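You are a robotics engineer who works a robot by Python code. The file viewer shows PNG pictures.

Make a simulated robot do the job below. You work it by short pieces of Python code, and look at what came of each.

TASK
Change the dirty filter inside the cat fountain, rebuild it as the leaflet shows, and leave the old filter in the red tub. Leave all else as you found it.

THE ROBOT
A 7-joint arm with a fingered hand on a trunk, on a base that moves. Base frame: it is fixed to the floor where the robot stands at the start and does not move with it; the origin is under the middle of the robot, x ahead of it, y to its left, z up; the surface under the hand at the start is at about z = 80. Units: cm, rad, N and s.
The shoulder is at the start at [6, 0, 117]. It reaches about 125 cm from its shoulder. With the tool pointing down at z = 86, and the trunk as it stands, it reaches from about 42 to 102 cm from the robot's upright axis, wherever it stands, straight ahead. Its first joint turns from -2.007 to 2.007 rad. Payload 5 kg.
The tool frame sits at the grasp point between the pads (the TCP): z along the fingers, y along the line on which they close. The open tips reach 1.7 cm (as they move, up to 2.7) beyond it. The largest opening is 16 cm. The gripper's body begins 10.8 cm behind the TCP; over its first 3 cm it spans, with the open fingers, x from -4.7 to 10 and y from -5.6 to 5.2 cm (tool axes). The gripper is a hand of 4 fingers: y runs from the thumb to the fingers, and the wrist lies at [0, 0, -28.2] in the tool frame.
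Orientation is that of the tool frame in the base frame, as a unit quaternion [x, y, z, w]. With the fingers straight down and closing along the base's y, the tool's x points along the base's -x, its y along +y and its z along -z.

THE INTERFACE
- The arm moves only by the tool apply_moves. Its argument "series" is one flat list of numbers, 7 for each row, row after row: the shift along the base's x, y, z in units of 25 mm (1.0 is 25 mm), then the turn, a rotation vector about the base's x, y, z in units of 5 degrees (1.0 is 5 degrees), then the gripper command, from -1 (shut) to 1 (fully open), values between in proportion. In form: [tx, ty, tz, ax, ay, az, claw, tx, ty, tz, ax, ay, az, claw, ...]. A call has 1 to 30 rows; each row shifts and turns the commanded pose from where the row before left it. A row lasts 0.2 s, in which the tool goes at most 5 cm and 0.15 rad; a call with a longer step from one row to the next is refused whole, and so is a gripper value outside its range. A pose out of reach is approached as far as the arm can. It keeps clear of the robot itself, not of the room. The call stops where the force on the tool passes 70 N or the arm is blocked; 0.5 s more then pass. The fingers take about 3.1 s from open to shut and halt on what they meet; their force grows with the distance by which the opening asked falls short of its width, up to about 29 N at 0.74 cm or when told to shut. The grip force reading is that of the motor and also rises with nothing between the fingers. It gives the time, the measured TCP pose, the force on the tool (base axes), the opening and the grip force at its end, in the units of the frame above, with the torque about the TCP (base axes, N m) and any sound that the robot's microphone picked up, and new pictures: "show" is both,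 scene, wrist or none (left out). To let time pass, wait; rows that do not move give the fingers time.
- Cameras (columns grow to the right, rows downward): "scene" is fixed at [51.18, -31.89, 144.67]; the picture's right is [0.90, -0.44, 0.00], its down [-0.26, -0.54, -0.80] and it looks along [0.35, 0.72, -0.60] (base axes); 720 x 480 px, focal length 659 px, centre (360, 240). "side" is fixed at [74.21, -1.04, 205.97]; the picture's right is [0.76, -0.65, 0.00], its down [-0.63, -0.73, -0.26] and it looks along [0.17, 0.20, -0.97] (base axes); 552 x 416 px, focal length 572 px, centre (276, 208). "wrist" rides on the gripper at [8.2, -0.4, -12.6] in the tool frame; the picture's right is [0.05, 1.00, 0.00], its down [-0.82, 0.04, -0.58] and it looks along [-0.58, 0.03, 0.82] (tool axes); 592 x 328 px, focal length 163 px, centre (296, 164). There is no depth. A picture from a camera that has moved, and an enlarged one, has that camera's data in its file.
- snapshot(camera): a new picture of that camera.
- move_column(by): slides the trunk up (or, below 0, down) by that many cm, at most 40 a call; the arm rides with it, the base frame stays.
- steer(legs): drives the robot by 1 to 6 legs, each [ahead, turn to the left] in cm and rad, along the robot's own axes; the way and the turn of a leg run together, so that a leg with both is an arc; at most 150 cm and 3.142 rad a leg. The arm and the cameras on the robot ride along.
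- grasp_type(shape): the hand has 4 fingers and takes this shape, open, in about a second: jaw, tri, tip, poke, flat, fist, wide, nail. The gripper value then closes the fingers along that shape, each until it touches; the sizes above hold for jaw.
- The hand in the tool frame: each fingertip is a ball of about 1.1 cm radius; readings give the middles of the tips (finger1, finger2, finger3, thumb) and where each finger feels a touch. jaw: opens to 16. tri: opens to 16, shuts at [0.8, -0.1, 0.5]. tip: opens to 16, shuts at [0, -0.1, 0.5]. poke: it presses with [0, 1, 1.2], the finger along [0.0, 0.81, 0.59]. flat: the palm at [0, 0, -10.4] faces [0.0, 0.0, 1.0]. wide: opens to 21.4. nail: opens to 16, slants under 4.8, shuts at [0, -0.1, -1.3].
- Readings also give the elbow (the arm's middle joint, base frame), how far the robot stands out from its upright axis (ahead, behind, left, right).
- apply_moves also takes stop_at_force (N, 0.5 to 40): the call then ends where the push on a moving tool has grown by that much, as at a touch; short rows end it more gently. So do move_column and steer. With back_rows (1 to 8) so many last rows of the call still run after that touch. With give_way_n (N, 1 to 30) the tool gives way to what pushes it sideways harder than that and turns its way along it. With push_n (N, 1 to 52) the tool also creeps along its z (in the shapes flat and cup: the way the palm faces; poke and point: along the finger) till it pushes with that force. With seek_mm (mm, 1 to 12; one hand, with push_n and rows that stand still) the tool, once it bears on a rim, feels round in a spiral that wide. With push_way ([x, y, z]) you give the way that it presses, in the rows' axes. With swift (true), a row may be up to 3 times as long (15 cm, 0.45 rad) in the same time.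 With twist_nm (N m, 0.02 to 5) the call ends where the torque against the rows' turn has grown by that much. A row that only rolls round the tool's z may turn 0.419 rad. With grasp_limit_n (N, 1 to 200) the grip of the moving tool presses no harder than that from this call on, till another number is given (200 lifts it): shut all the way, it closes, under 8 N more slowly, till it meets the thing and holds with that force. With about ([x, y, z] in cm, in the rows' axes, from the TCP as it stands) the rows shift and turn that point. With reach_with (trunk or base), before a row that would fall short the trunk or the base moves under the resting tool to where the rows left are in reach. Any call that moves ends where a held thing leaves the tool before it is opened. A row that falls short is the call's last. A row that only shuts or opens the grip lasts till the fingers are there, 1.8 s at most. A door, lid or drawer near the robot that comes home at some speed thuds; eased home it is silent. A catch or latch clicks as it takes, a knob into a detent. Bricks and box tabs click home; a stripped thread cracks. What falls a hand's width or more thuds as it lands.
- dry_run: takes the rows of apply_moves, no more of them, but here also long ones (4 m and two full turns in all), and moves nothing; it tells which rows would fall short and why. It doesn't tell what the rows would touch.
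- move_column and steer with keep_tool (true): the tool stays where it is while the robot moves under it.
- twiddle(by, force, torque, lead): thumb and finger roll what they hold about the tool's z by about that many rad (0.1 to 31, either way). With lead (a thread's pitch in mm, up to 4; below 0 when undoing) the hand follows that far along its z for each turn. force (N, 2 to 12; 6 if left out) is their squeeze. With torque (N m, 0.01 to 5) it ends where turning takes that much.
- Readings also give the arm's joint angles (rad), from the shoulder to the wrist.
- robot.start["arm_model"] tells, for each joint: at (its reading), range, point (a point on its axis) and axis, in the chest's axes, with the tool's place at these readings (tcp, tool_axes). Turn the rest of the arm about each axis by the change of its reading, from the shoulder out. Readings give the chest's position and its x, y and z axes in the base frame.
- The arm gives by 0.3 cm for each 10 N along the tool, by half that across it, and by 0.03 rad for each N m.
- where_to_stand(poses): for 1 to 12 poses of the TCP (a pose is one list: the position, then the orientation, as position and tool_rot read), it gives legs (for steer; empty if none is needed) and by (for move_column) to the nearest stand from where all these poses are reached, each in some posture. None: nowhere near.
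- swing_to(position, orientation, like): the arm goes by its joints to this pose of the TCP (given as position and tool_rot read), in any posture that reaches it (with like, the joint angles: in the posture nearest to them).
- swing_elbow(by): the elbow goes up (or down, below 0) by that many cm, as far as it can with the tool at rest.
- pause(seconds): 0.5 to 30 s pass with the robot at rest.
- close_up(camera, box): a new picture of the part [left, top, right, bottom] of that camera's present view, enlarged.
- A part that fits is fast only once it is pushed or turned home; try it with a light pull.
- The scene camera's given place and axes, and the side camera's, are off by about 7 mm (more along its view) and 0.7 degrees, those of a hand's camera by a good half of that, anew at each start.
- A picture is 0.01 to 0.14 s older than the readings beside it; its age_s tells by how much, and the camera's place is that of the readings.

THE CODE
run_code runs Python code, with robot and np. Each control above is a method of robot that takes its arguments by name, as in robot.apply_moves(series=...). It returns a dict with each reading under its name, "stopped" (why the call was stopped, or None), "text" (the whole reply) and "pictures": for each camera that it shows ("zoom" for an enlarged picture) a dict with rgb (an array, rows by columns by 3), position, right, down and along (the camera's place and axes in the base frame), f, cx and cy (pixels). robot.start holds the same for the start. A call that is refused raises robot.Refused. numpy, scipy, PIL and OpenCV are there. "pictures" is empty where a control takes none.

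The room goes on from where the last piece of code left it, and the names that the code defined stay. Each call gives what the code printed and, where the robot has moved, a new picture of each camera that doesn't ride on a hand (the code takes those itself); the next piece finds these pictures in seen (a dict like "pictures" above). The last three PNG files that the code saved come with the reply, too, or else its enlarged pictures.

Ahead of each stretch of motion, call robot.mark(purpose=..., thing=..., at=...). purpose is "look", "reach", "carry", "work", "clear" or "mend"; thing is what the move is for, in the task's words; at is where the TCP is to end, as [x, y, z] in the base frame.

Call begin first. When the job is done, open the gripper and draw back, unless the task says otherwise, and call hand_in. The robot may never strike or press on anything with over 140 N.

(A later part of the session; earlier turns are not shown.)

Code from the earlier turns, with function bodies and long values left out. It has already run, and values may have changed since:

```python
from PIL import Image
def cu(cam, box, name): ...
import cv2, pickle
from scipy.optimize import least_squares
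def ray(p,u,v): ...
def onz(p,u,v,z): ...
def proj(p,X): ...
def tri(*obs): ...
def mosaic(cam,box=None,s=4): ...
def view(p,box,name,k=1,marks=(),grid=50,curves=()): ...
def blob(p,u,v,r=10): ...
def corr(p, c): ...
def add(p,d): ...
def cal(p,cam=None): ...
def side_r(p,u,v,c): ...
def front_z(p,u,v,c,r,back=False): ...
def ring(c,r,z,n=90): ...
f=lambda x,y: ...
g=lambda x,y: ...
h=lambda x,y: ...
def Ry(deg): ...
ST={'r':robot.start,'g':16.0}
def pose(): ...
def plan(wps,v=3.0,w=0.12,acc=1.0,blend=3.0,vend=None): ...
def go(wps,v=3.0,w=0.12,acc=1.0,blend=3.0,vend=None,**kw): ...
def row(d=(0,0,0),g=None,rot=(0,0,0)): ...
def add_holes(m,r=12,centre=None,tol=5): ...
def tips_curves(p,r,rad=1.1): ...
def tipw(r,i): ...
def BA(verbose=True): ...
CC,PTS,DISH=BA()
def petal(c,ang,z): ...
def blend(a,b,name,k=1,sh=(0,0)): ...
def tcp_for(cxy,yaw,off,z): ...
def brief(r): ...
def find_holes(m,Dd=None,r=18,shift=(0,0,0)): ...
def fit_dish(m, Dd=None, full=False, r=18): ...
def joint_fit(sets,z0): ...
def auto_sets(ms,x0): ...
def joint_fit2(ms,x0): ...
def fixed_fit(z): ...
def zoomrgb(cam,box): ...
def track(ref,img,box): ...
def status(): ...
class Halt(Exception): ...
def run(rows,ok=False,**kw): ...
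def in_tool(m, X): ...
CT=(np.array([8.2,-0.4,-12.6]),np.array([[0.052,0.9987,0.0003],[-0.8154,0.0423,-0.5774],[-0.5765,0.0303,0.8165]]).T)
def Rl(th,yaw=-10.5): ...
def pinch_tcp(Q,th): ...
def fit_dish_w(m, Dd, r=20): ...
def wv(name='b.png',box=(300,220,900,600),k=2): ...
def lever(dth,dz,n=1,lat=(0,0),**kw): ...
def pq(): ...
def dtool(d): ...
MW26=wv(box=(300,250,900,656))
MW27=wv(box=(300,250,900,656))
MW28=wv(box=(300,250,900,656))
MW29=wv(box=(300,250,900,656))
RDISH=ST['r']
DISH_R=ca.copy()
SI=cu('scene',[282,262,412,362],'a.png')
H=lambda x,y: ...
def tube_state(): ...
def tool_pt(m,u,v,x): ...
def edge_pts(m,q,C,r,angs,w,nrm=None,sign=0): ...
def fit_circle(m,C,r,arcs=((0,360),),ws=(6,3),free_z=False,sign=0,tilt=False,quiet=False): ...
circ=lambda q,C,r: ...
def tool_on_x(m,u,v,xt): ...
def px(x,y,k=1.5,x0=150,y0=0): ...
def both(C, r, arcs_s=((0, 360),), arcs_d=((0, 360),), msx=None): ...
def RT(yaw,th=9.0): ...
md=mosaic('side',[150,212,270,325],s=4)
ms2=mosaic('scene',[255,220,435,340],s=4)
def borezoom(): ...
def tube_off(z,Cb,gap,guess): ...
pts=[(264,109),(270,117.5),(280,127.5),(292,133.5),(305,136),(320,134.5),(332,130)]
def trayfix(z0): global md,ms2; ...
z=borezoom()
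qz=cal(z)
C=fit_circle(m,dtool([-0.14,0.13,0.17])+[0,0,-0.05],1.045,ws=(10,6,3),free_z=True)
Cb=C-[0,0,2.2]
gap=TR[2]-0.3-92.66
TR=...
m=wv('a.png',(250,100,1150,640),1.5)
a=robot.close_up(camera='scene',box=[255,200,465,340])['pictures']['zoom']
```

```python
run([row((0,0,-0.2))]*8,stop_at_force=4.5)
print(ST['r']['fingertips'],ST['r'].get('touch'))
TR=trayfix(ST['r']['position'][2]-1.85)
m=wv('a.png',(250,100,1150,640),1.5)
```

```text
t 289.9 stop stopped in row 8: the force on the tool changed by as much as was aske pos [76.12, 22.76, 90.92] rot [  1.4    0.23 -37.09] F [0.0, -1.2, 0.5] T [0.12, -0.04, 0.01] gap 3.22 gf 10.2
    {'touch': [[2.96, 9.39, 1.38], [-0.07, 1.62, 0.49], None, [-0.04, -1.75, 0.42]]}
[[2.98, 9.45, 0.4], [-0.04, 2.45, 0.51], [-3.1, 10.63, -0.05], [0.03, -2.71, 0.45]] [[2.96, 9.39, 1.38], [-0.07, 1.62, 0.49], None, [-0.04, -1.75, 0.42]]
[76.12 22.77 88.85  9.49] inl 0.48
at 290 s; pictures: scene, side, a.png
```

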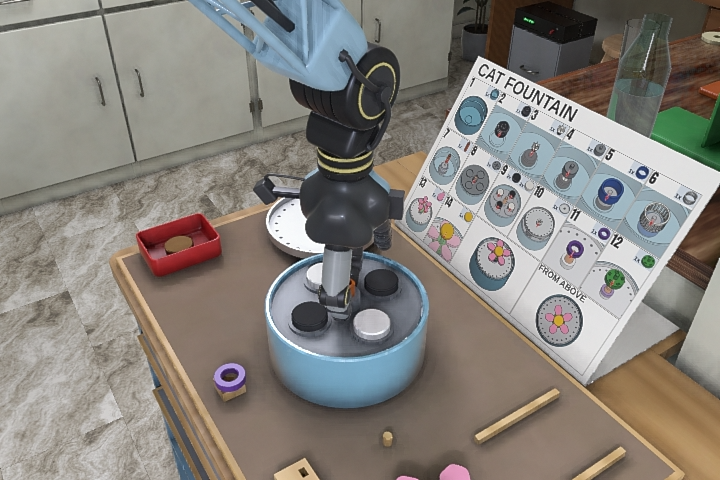

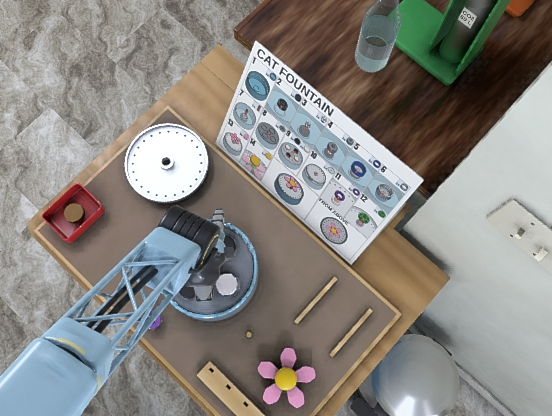

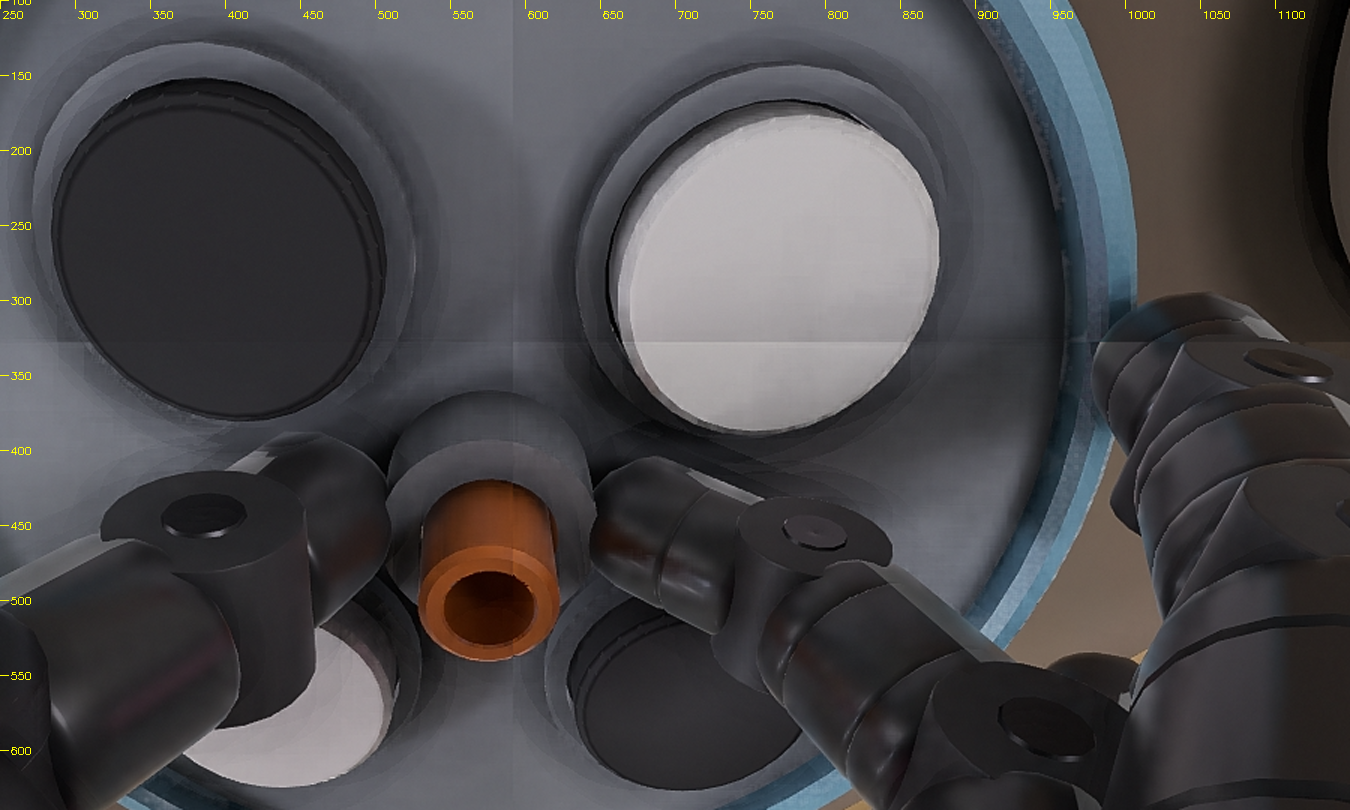

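```python
run([row((0,0,-0.15))]*8,stop_at_force=5.5)
print(ST['r']['fingertips'],ST['r'].get('touch'))
m=wv('a.png',(250,100,1150,640),1.5)
```

```text
t 291.5 stop stopped in row 6: the force on the tool changed by as much as was aske pos [76.21, 22.7, 90.75] rot [  1.63   0.12 -36.98] F [-0.7, -0.6, 1.8] T [0.25, -0.09, 0.0] gap 3.08 gf 11.2
    {'touch': [[3.07, 9.43, 1.29], [-0.11, 1.64, 0.58], None, [-0.23, -1.74, 0.51]]}
[[3.03, 9.6, 0.51], [0.07, 2.46, 0.67], [-3.1, 10.63, -0.05], [0.03, -2.71, 0.45]] [[3.07, 9.43, 1.29], [-0.11, 1.64, 0.58], None, [-0.23, -1.74, 0.51]]
at 292 s; pictures: scene, side, a.png
```

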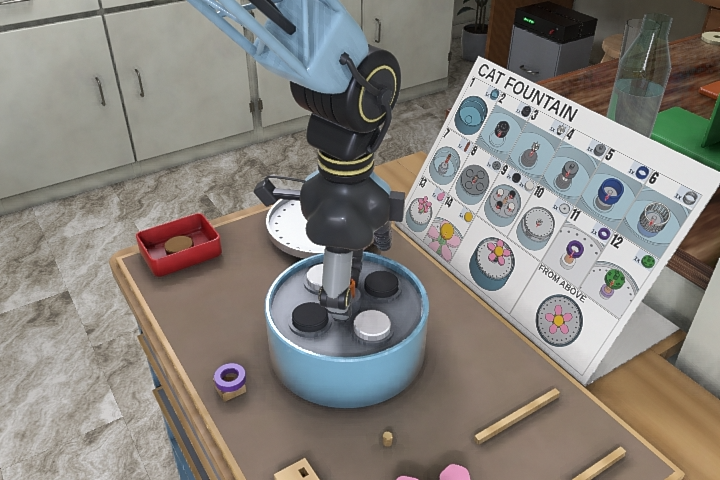

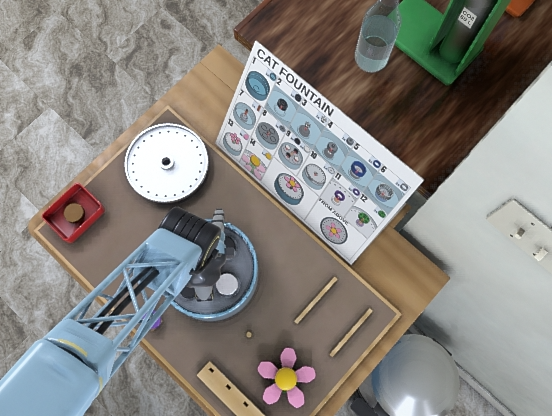

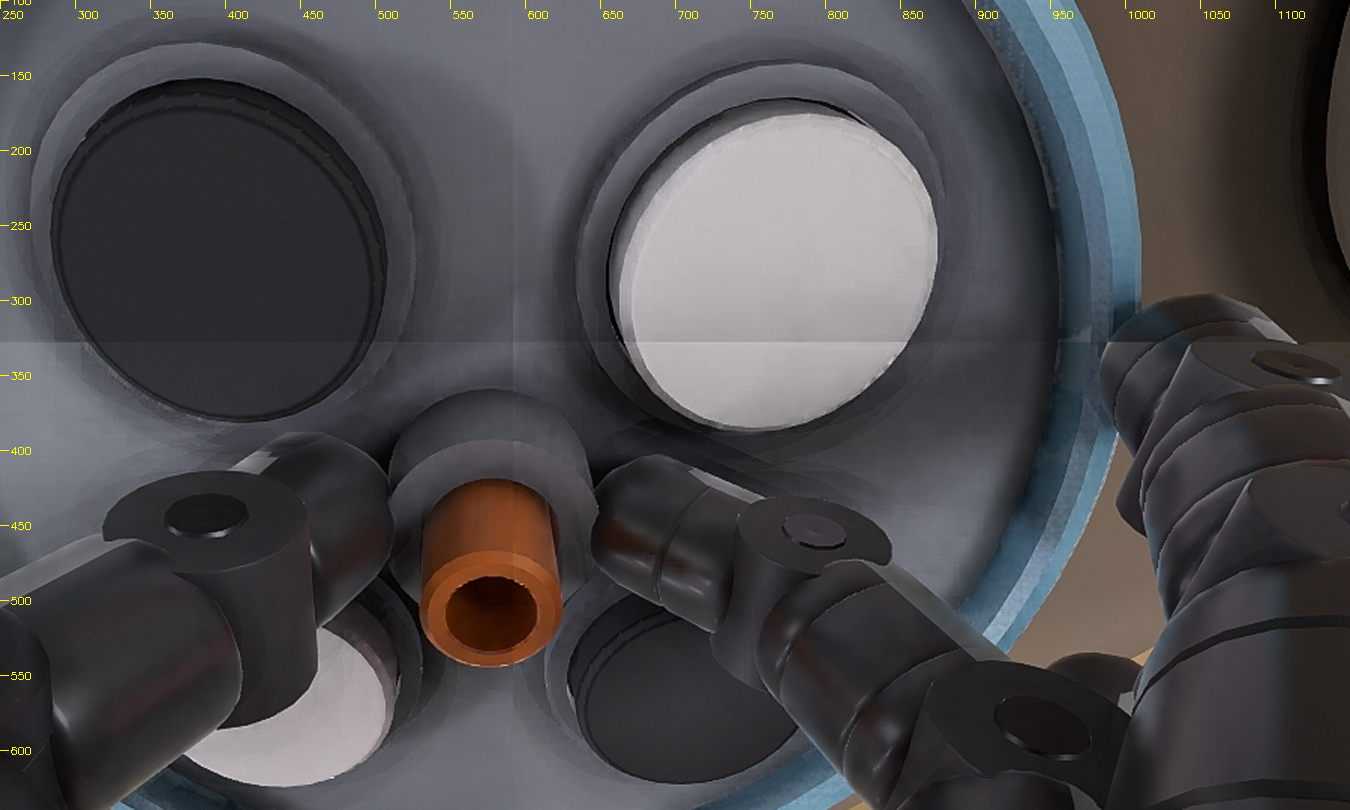

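```python
p,R=pose()
robot.mark(purpose='clear',thing='filter tray',at=[float(p[0]),float(p[1]),96.0])
run([row(g=3.5),row(g=4.1),row(g=4.1)],ok=True)
print(ST['r']['fingertips'],ST['r'].get('touch'))
m=mosaic('wrist',[150,10,440,210],s=4);MW60=m
C=fit_circle(m,[76.15,22.68,88.5],1.68,arcs=((80,200),),ws=(10,6,3))
view(m,[150,0,1050,760],'a.png',k=1.5)
a=robot.close_up(camera='scene',box=[255,220,435,340])['pictures']['zoom'];Image.fromarray(a['rgb']).resize((1440,960),Image.BICUBIC).save('b.png')
```

```text
t 293.2 stop  pos [76.21, 22.74, 90.72] rot [  1.05   0.23 -37.45] F [1.0, 1.7, 1.9] T [0.22, -0.08, 0.04] gap 3.83 gf 0.0
    {'mean force': [-0.37, -0.01, 2.32], 'touch': [[2.95, 9.45, 1.11], None, None, None]}
[[3.12, 9.85, 0.22], [0.02, 2.84, 0.62], [-3.0, 10.53, 0.03], [0.0, -3.14, 0.37]] [[2.95, 9.45, 1.11], None, None, None]
   circle [76.26 22.6  88.5 ] inl 0.8  ('tool', array([-0.21, -0.02,  2.22]))
at 293 s; pictures: scene, side, a.png, b.png
```

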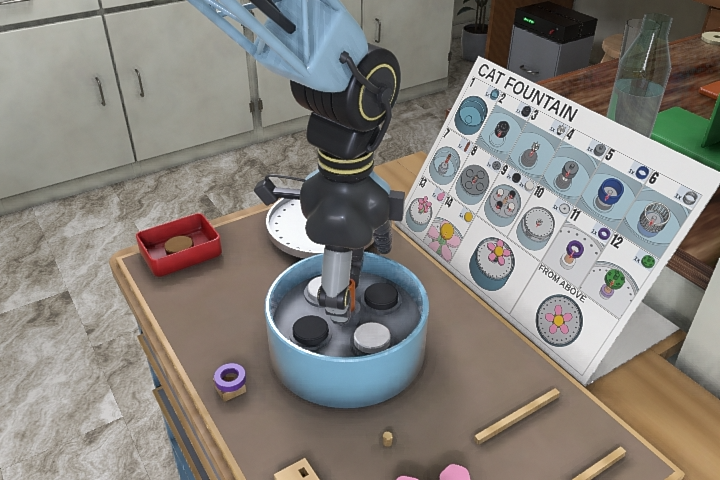

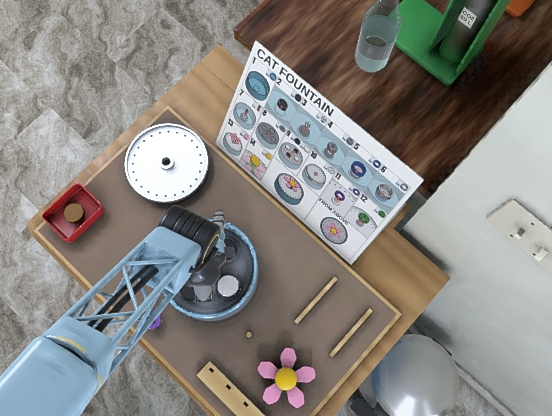

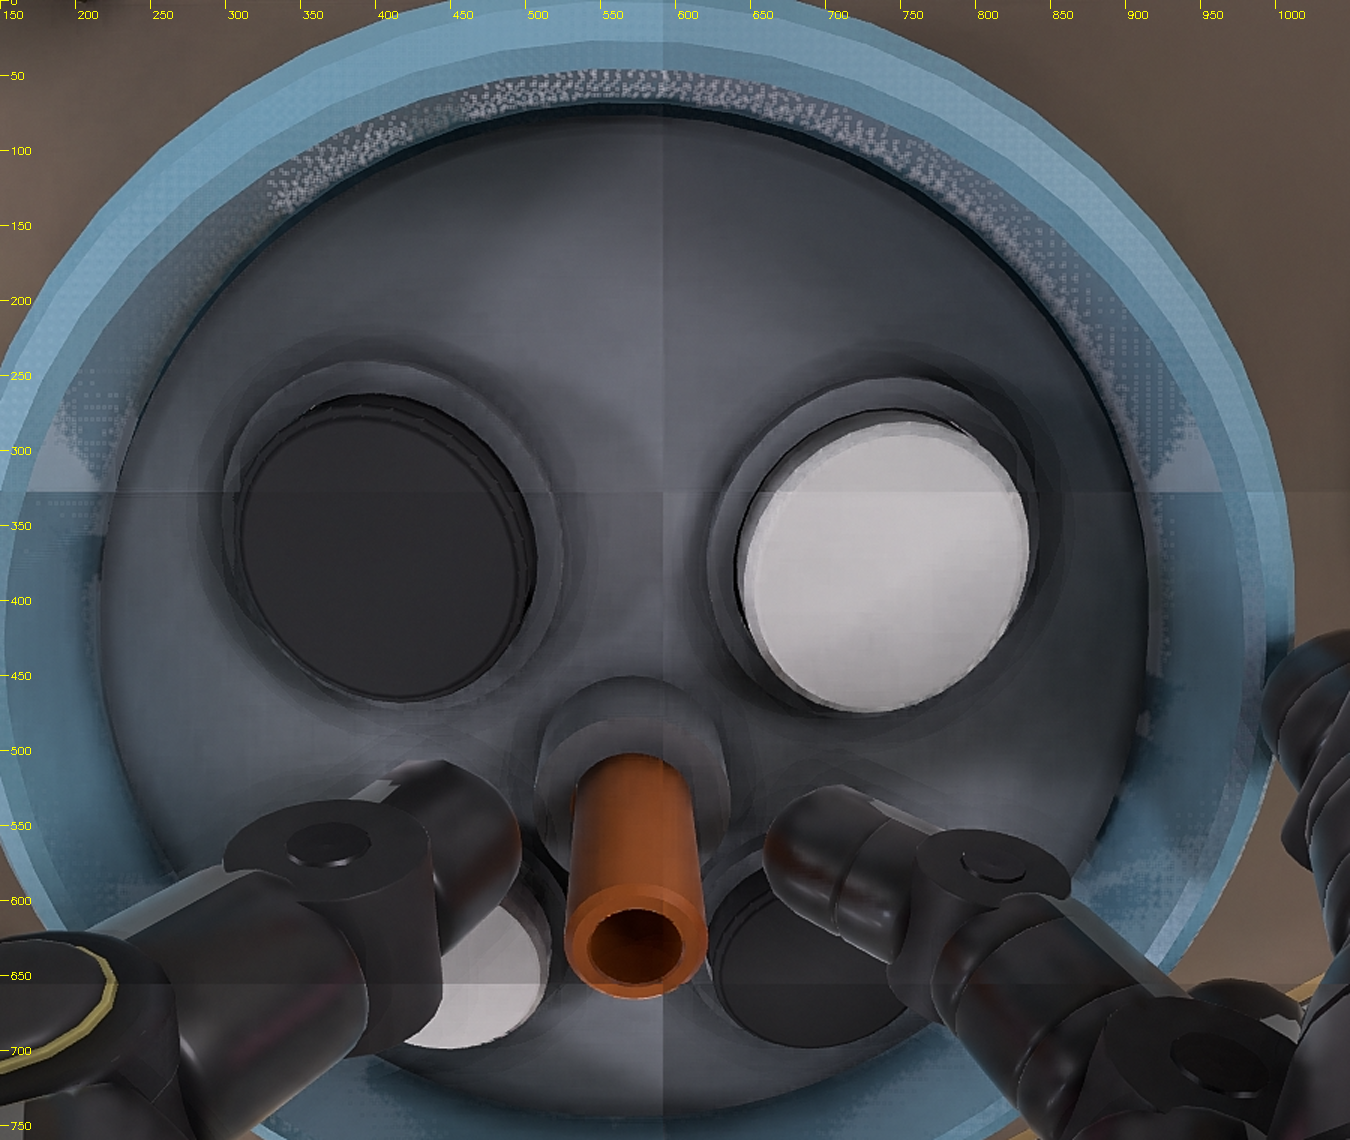

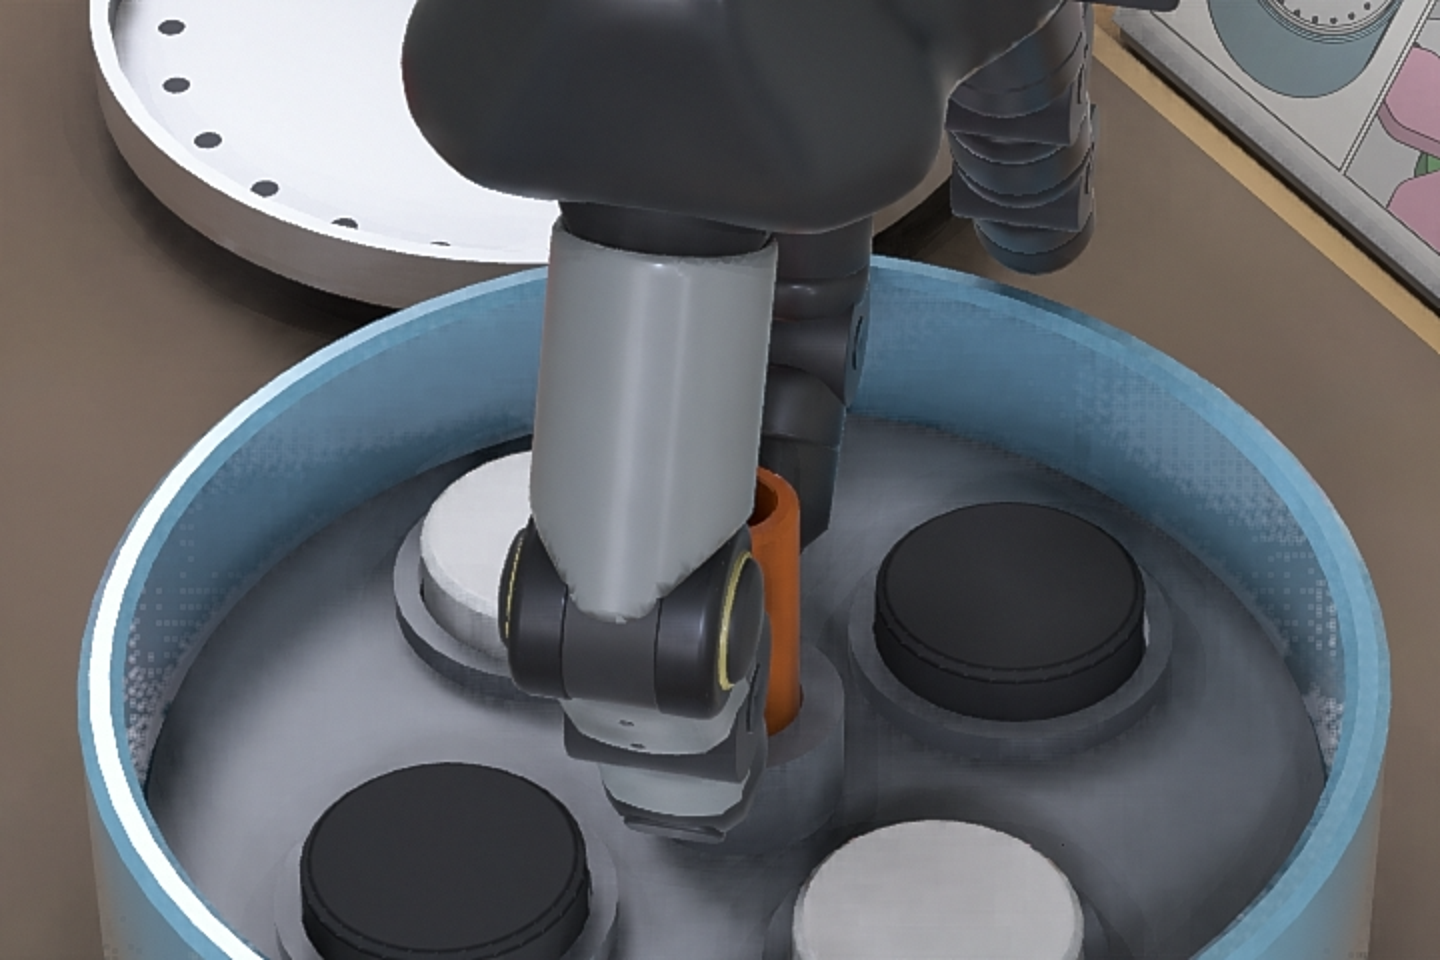

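```python
print(DISH_R if 'DISH_R' in globals() else None, RDISH if not isinstance(RDISH,dict) else (RDISH['position'],RDISH['tool_rot'],RDISH['fingertips'],RDISH.get('touch')))
print(DISH)
out=np.vstack([np.hstack([MW27['rgb'][200:620,250:1050],MW28['rgb'][200:620,250:1050]]),np.hstack([MW29['rgb'][200:620,250:1050],MW26['rgb'][200:620,250:1050]])]);Image.fromarray(out).save('a.png')
md=mosaic('side',[115,115,220,210],s=4);ms2=mosaic('scene',[250,165,400,265],s=4)
DB=both([84.29,48.84,83.45],1.05,msx=ms2,arcs_s=((0,1),)) if False else None
qd=cal(md);Db=fit_circle(md,[84.29,48.84,83.45],1.05,ws=(8,5,3))
view(md,[0,0,552,416],'b.png',k=2,curves=[proj(qd,ring(Db,1.05,Db[2])),proj(qd,ring(Db,9.33,83.45))])
```

```text
[84.28516983 48.84209577 82.14865813] ([84.09, 48.96, 82.14], [0.092, 0.995, 0.016, 0.019], [[3.0, 10.08, 0.21], [-0.01, 2.17, -1.25], [-2.99, 10.34, 0.03], [-0.07, -2.68, -1.42]], [[2.61, 8.72, -0.94], [0.05, 1.44, -1.29], [-2.89, 8.69, -0.8], [-0.14, -1.81, -1.32]])
[76.2640839  22.72240772 88.8935402   7.76975404  0.11968414]
   circle [84.03 48.7  83.45] inl 0.84
at 293 s; pictures: a.png, b.png
```

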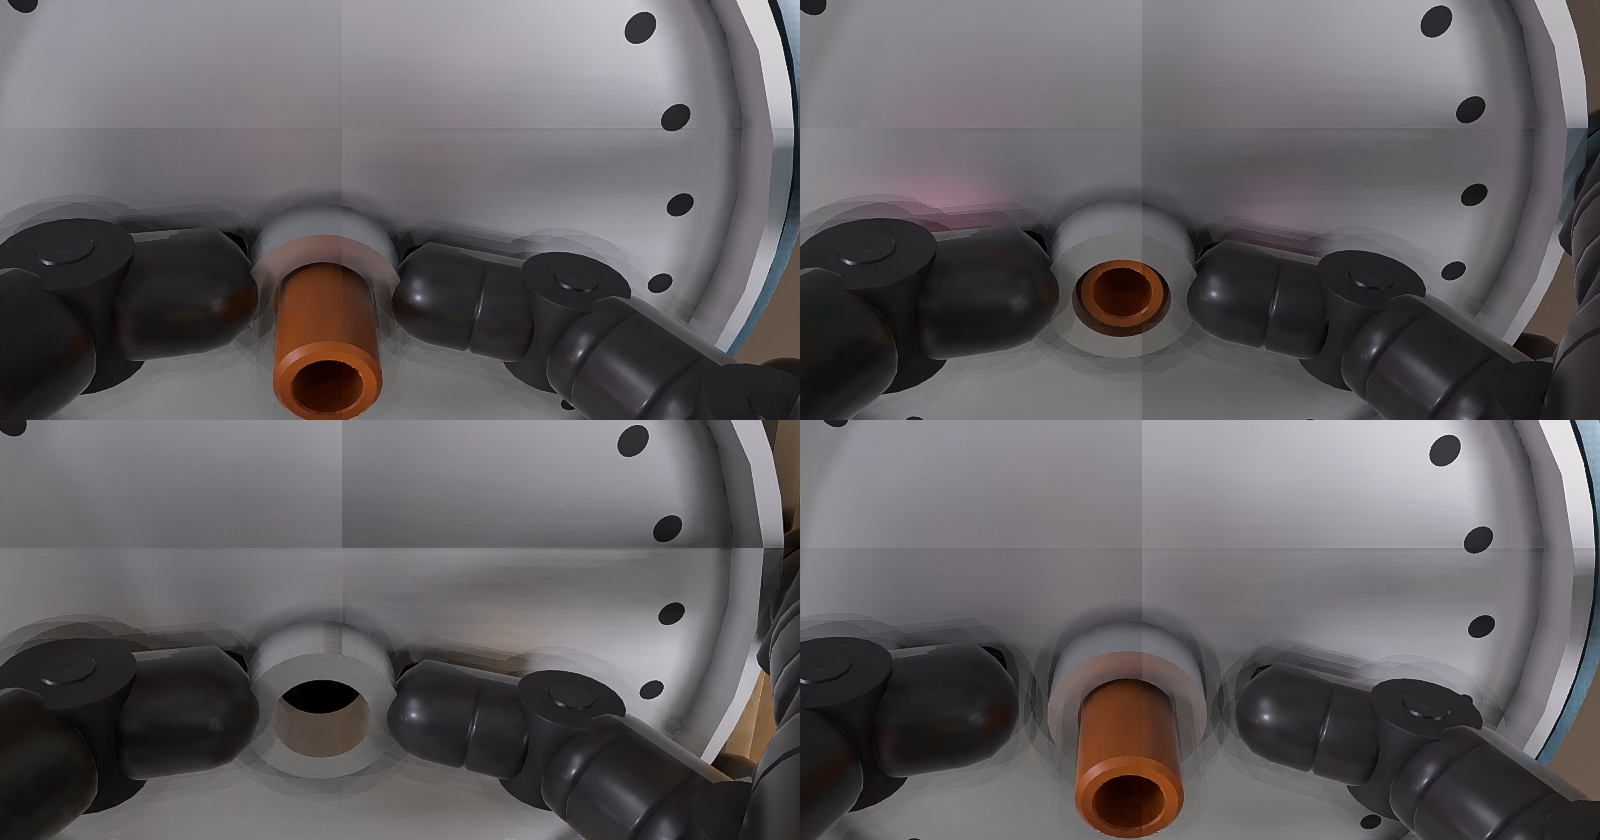

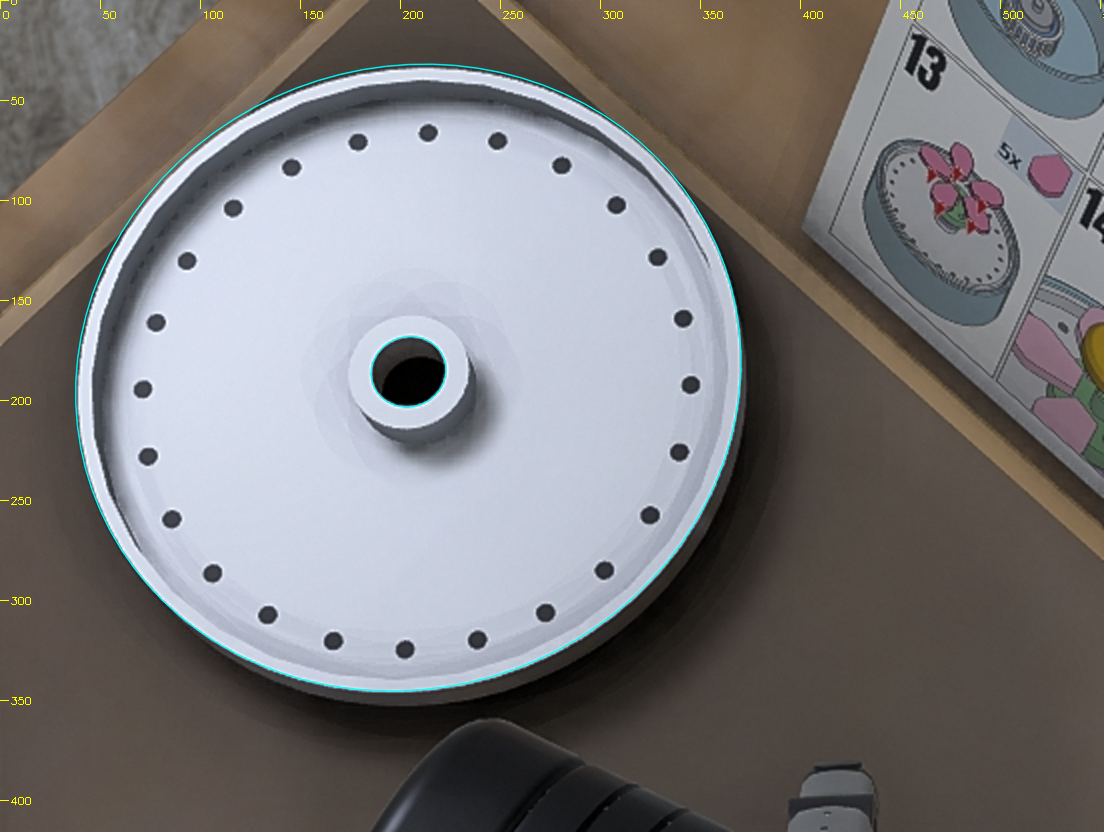

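```python
p,R=pose()
go([([76.1,22.6,95.6],RT(-37.5,0.5),4.6),([77.0,25.5,97.3],RT(-33,0.5),6.0)],v=2.5,blend=1.5)
RDG=RT(-10.5,1.6)
T=np.array([84.1,48.78,83.5])-RDG.apply([-0.15,0.1,1.0])
robot.mark(purpose='reach',thing='dish',at=[float(T[0]),float(T[1]),82.2])
brief(robot.grasp_type(shape='nail'));ST['g']=16
go([([T[0]-1.5,T[1]-5,96.0],RT(-16,1.4),9.0),([T[0],T[1],90],RDG,4.6),(T,RDG,4.6)],v=3.0,blend=5,vend=0.7)
print(ST['r']['fingertips'])
m=wv('a.png',(250,200,950,640),2);MW61=m
C=fit_circle(m,[84.1,48.78,83.4],1.05,ws=(12,6,3))
C=fit_circle(m,C,1.045,ws=(3,2),free_z=True)
a=robot.close_up(camera='side',box=[150,215,270,325])['pictures']['zoom'];Image.fromarray(a['rgb']).resize((1104,832),Image.BICUBIC).save('b.png')
```

```text
t 294.9 stop  pos [76.67, 25.46, 97.28] rot [  0.    -0.23 -32.99] F [0.5, -0.5, 0.1] T [0.02, 0.04, -0.01] gap 5.86 gf 0.0
t 295.8 stop  pos [76.83, 25.49, 97.18] rot [  0.    -0.35 -32.99] F [-0.4, 0.2, 0.2] T [0.0, 0.0, -0.01] gap 16.0 gf 0.0
t 299.7 stop  pos [84.06, 48.56, 84.43] rot [  1.61  -0.11 -10.44] F [-0.3, 0.6, -0.5] T [-0.01, -0.03, 0.02] gap 4.6 gf 0.1
[[2.96, 12.34, -1.21], [0.03, 3.14, -1.17], [-3.03, 12.05, -1.11], [0.05, -3.58, -1.22]]
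   circle [84.26 48.83 83.4 ] inl 1.0  ('tool', array([-0.31,  0.28,  1.11]))
   circle [84.14 48.84 83.59] inl 1.0  ('tool', array([-0.2 ,  0.28,  0.92]))
at 300 s; pictures: scene, side, a.png, b.png
```

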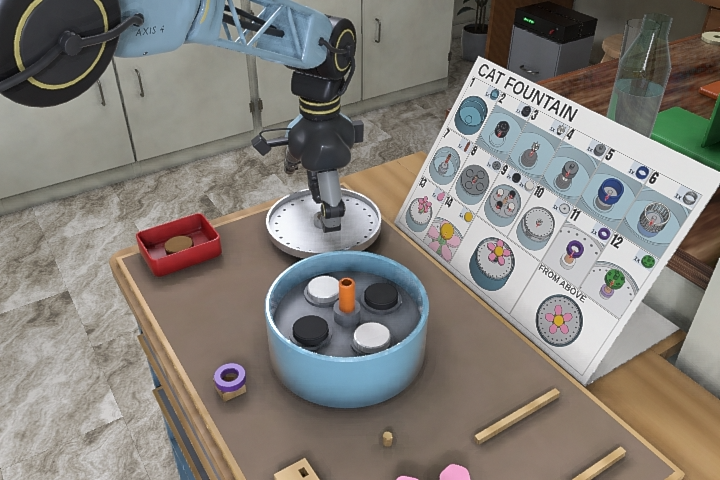

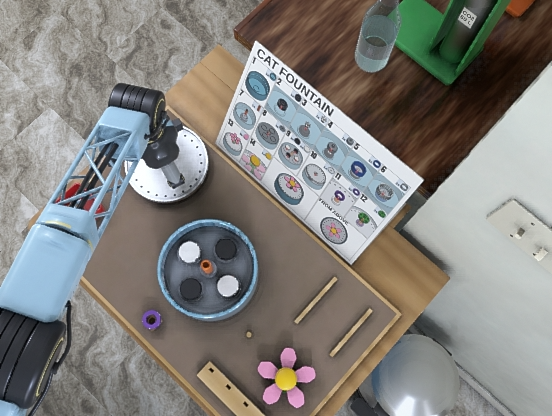

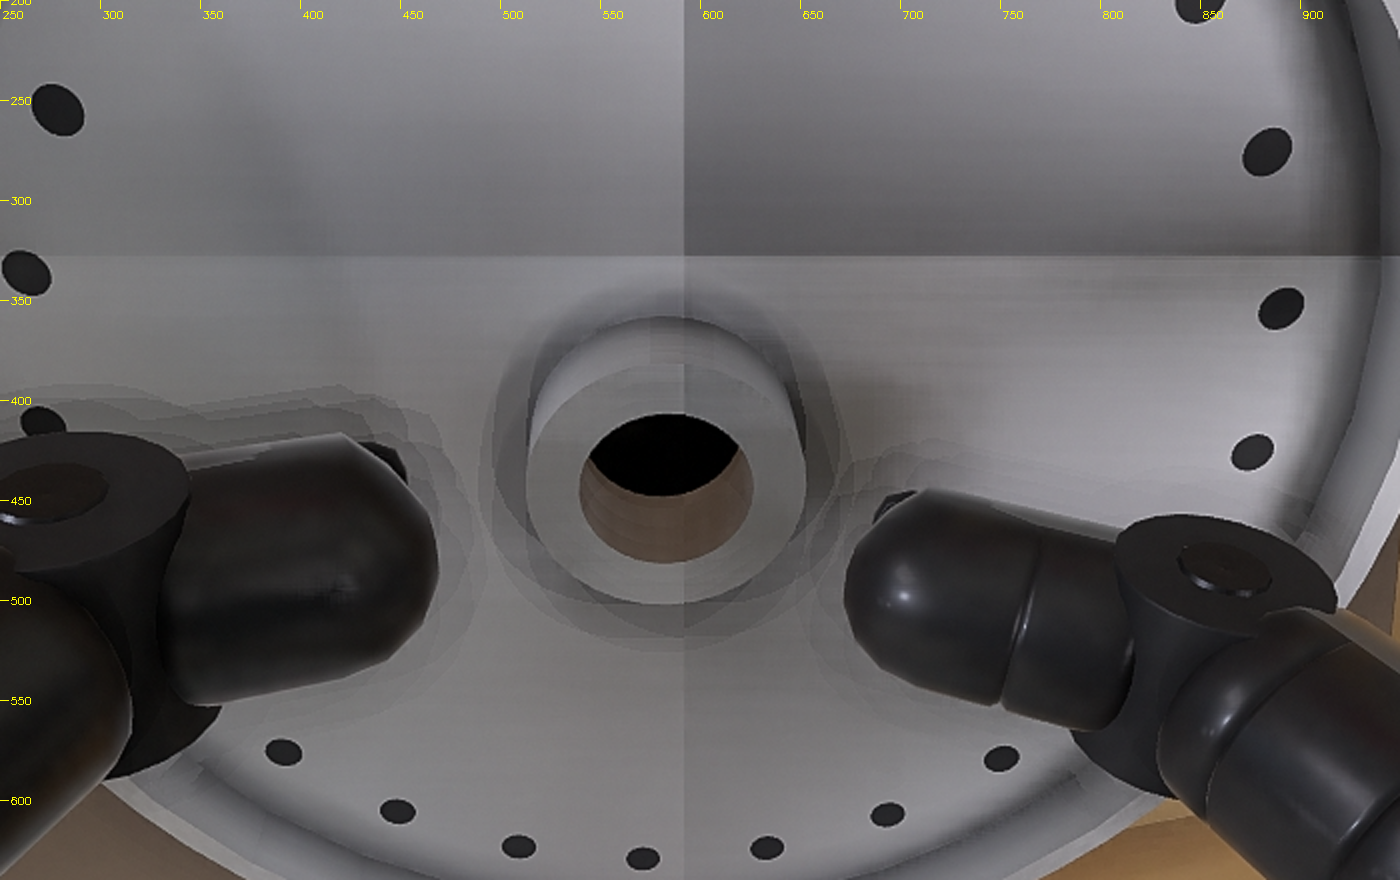

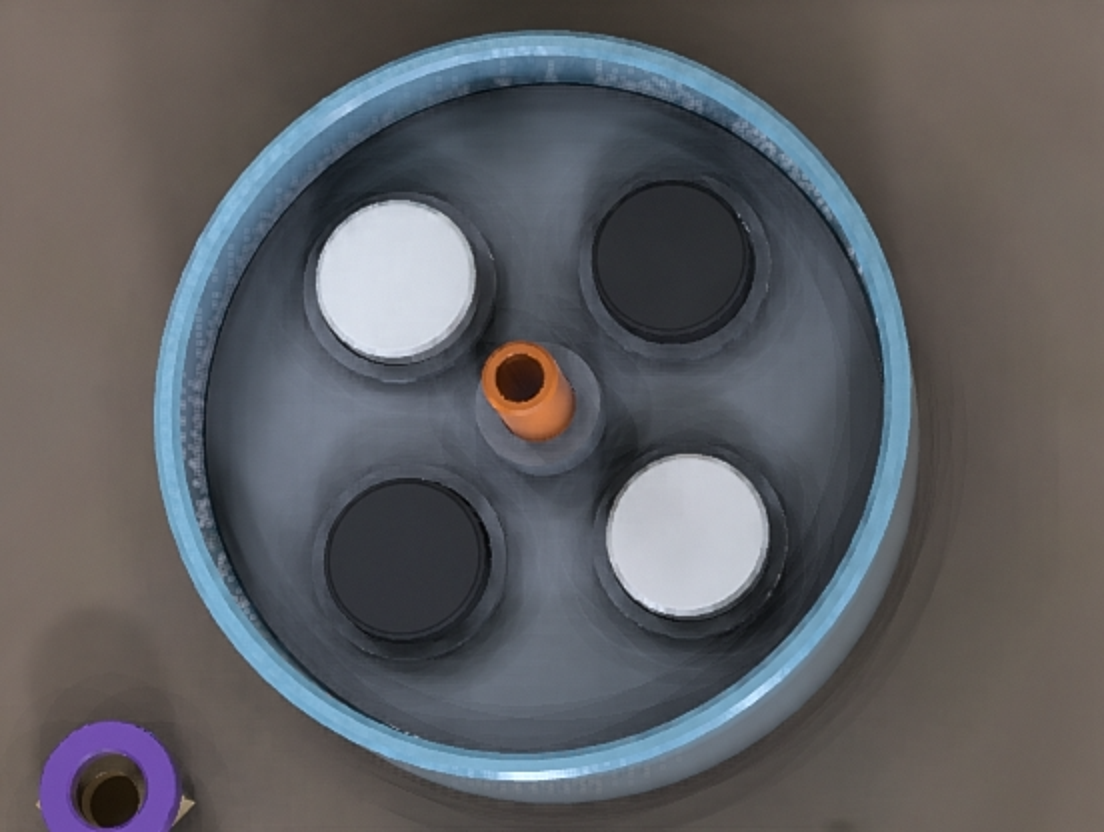

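```python
md=mosaic('side',[163,225,255,320],s=6);ms2=mosaic('scene',[285,265,410,360],s=6)
tt=both([76.1,22.61,92.66],0.63,msx=ms2);TUBE=tt[:3].copy()
for ang in (-82.6,7.4,97.4,187.4):
    both([76.1+5.4*np.cos(np.radians(ang)),22.61+5.4*np.sin(np.radians(ang)),88.08],2.04,msx=ms2,arcs_s=((0,160),))
a=robot.close_up(camera='scene',box=[265,245,430,370])['pictures']['zoom']
def warp_to(src,dst):
    s=dst['f']/src['f'];M=np.array([[s,0,dst['cx']-s*src['cx']],[0,s,dst['cy']-s*src['cy']]]);return cv2.warpAffine(src['rgb'],M,dst['rgb'].shape[1::-1],flags=cv2.INTER_CUBIC)
Image.fromarray(np.hstack([warp_to(SI,a),a['rgb']])).save('a.png')
for M_ in (MW26,MW27,MW28,MW29):
    q=cal(M_);o=q['position'];Rc=np.array([M_['right'],M_['down'],M_['along']]).T
    X=M_['position']+Rc@(CT[1].T@(np.array([-0.15,0.1,-1.3])-CT[0]))
    fit_circle(M_,X,1.68,arcs=((120,220),(-50,30)),ws=(10,5,3))
```

```text
[76.11 22.64 92.55  0.63] inl 0.99
[76.99 17.31 88.02  2.19] inl 0.8
[81.35 23.28 88.2   2.23] inl 0.71
[75.3  27.93 88.04  2.18] inl 0.99
[70.77 21.72 88.02  2.19] inl 0.79
   circle [76.24 22.82 90.05] inl 0.66  ('tool', array([-0.2 ,  0.14, -1.3 ]))
   circle [76.19 22.8  89.93] inl 0.62  ('tool', array([-0.28,  0.05, -1.3 ]))
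   circle [76.31 22.55 92.65] inl 0.48  ('tool', array([-0.16, -0.02, -1.3 ]))
   circle [84.29 48.84 83.42] inl 0.95  ('tool', array([-0.21,  0.02, -1.3 ]))
at 300 s; pictures: a.png
```

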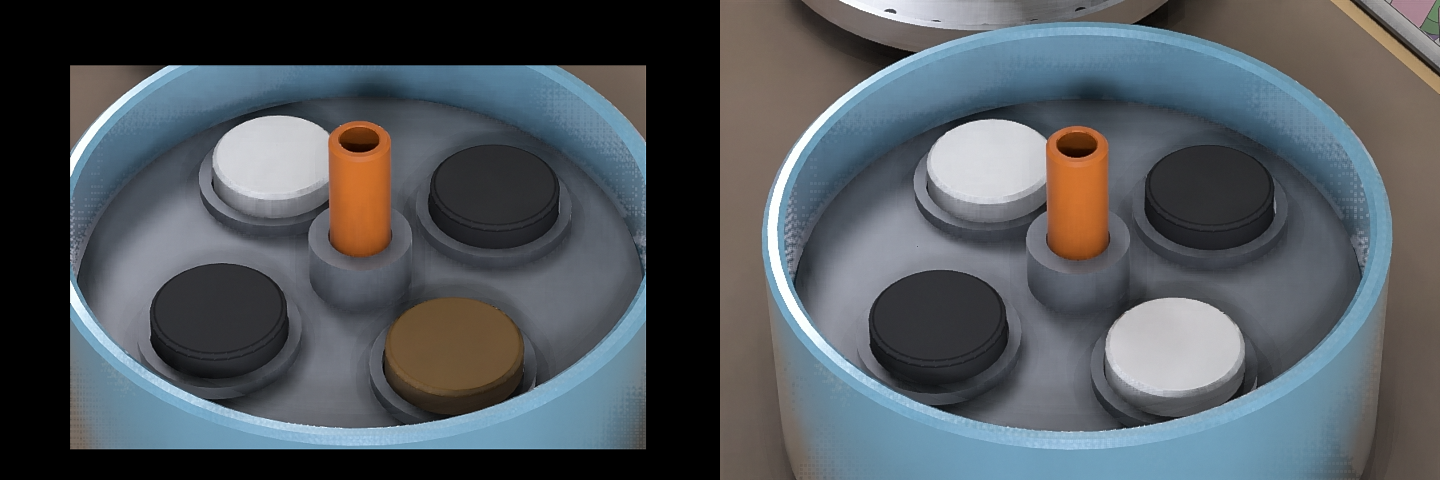

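```python
t=dtool([-0.15,0.22,2.05])
go([(t,None,4.5)],v=0.7,stop_at_force=2.5)
print(ST['r']['fingertips'],ST['r'].get('touch'))
m=wv('a.png',(250,200,950,640),2);MW62=m
C=fit_circle(m,[84.2,48.83,83.45],1.05,ws=(12,6,3))
C=fit_circle(m,C,1.045,ws=(3,2),free_z=True)
```

```text
t 301.0 stop  pos [84.17, 48.91, 82.5] rot [  1.61  -0.11 -10.44] F [0.0, 0.6, -0.4] T [-0.04, 0.03, -0.01] gap 4.65 gf 0.1
[[3.06, 12.19, -1.13], [0.05, 3.27, -1.21], [-2.98, 12.22, -1.2], [-0.02, -3.51, -1.42]] None
   circle [84.05 48.87 83.45] inl 1.0  ('tool', array([-0.08, -0.02, -1.13]))
   circle [84.04 48.87 83.45] inl 1.0  ('tool', array([-0.07, -0.02, -1.14]))
at 301 s; pictures: scene, side, a.png
```

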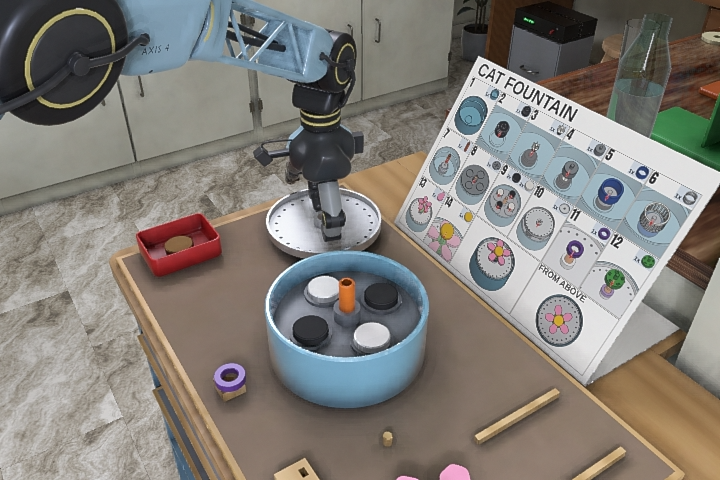

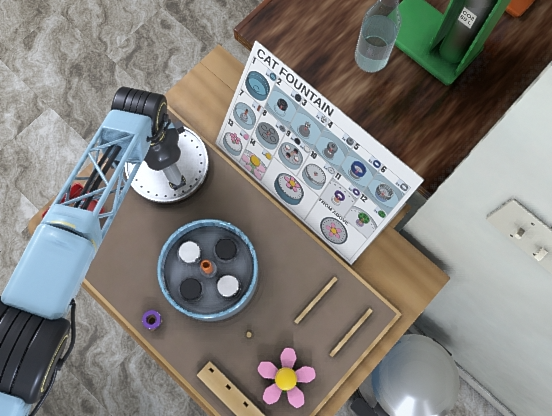

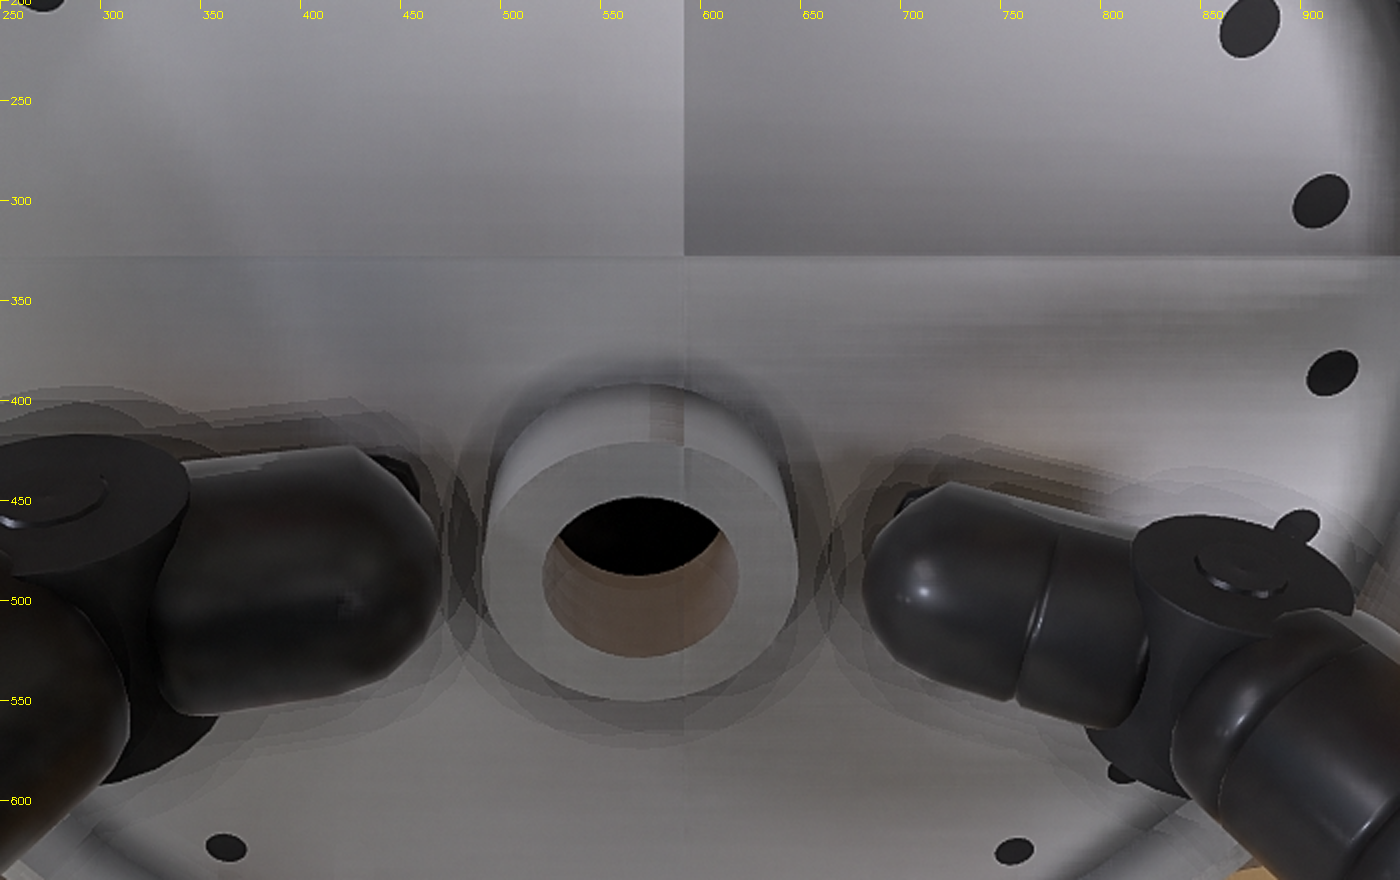

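```python
run([row(g=4.5)]*4,ok=True,push_n=4)
print(ST['r']['fingertips'],ST['r'].get('touch'))
run([row(g=3.6),row(g=2.8),row(g=2.0),row(g=2.0),row(g=2.0),row(g=2.0)],ok=True,push_n=4,grasp_limit_n=10)
print(ST['r']['fingertips'],ST['r'].get('touch'))
m=wv('a.png',(250,200,950,640),2);MW63=m
C=fit_circle(m,[84.1,48.83,83.45],1.05,ws=(12,6,3))
C=fit_circle(m,C,1.045,ws=(3,2),free_z=True)
out=np.hstack([MW29['rgb'][350:620,380:780],m['rgb'][350:620,380:780]]);out=cv2.resize(out,None,fx=1.8,fy=1.8,interpolation=cv2.INTER_CUBIC);Image.fromarray(out).save('b.png')
```

```text
t 302.1 stop  pos [84.21, 48.9, 82.17] rot [  1.49  -0.11 -10.44] F [-0.9, -0.8, 4.8] T [-0.15, 0.03, 0.0] gap 4.33 gf 0.1
    {'mean force': [0.25, -0.33, 2.19], 'touch': [None, None, None, [0.06, -3.46, -0.2]]}
[[3.06, 12.19, -1.13], [0.05, 3.27, -1.21], [-3.02, 12.51, -1.48], [0.05, -3.44, -1.5]] [None, None, None, [0.06, -3.46, -0.2]]
t 303.9 stop  pos [84.22, 48.97, 82.14] rot [  1.61  -0.23 -10.44] F [-1.4, -0.7, 4.6] T [-0.05, -0.02, 0.0] gap 2.92 gf 9.9
    {'mean force': [-0.82, -1.76, 3.9], 'touch': [[2.82, 8.77, -0.98], [0.07, 1.46, -1.38], [-2.87, 8.65, -1.01], [-0.09, -1.92, -1.38]]}
[[2.96, 10.46, 0.12], [-0.01, 2.26, -1.38], [-2.98, 10.1, 0.14], [0.03, -2.68, -1.48]] [[2.82, 8.77, -0.98], [0.07, 1.46, -1.38], [-2.87, 8.65, -1.01], [-0.09, -1.92, -1.38]]
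   circle [84.34 48.82 83.45] inl 0.93  ('tool', array([-0.17,  0.08, -1.26]))
   circle [84.23 48.83 83.61] inl 0.94  ('tool', array([-0.05,  0.08, -1.42]))
at 304 s; pictures: scene, side, a.png, b.png
```

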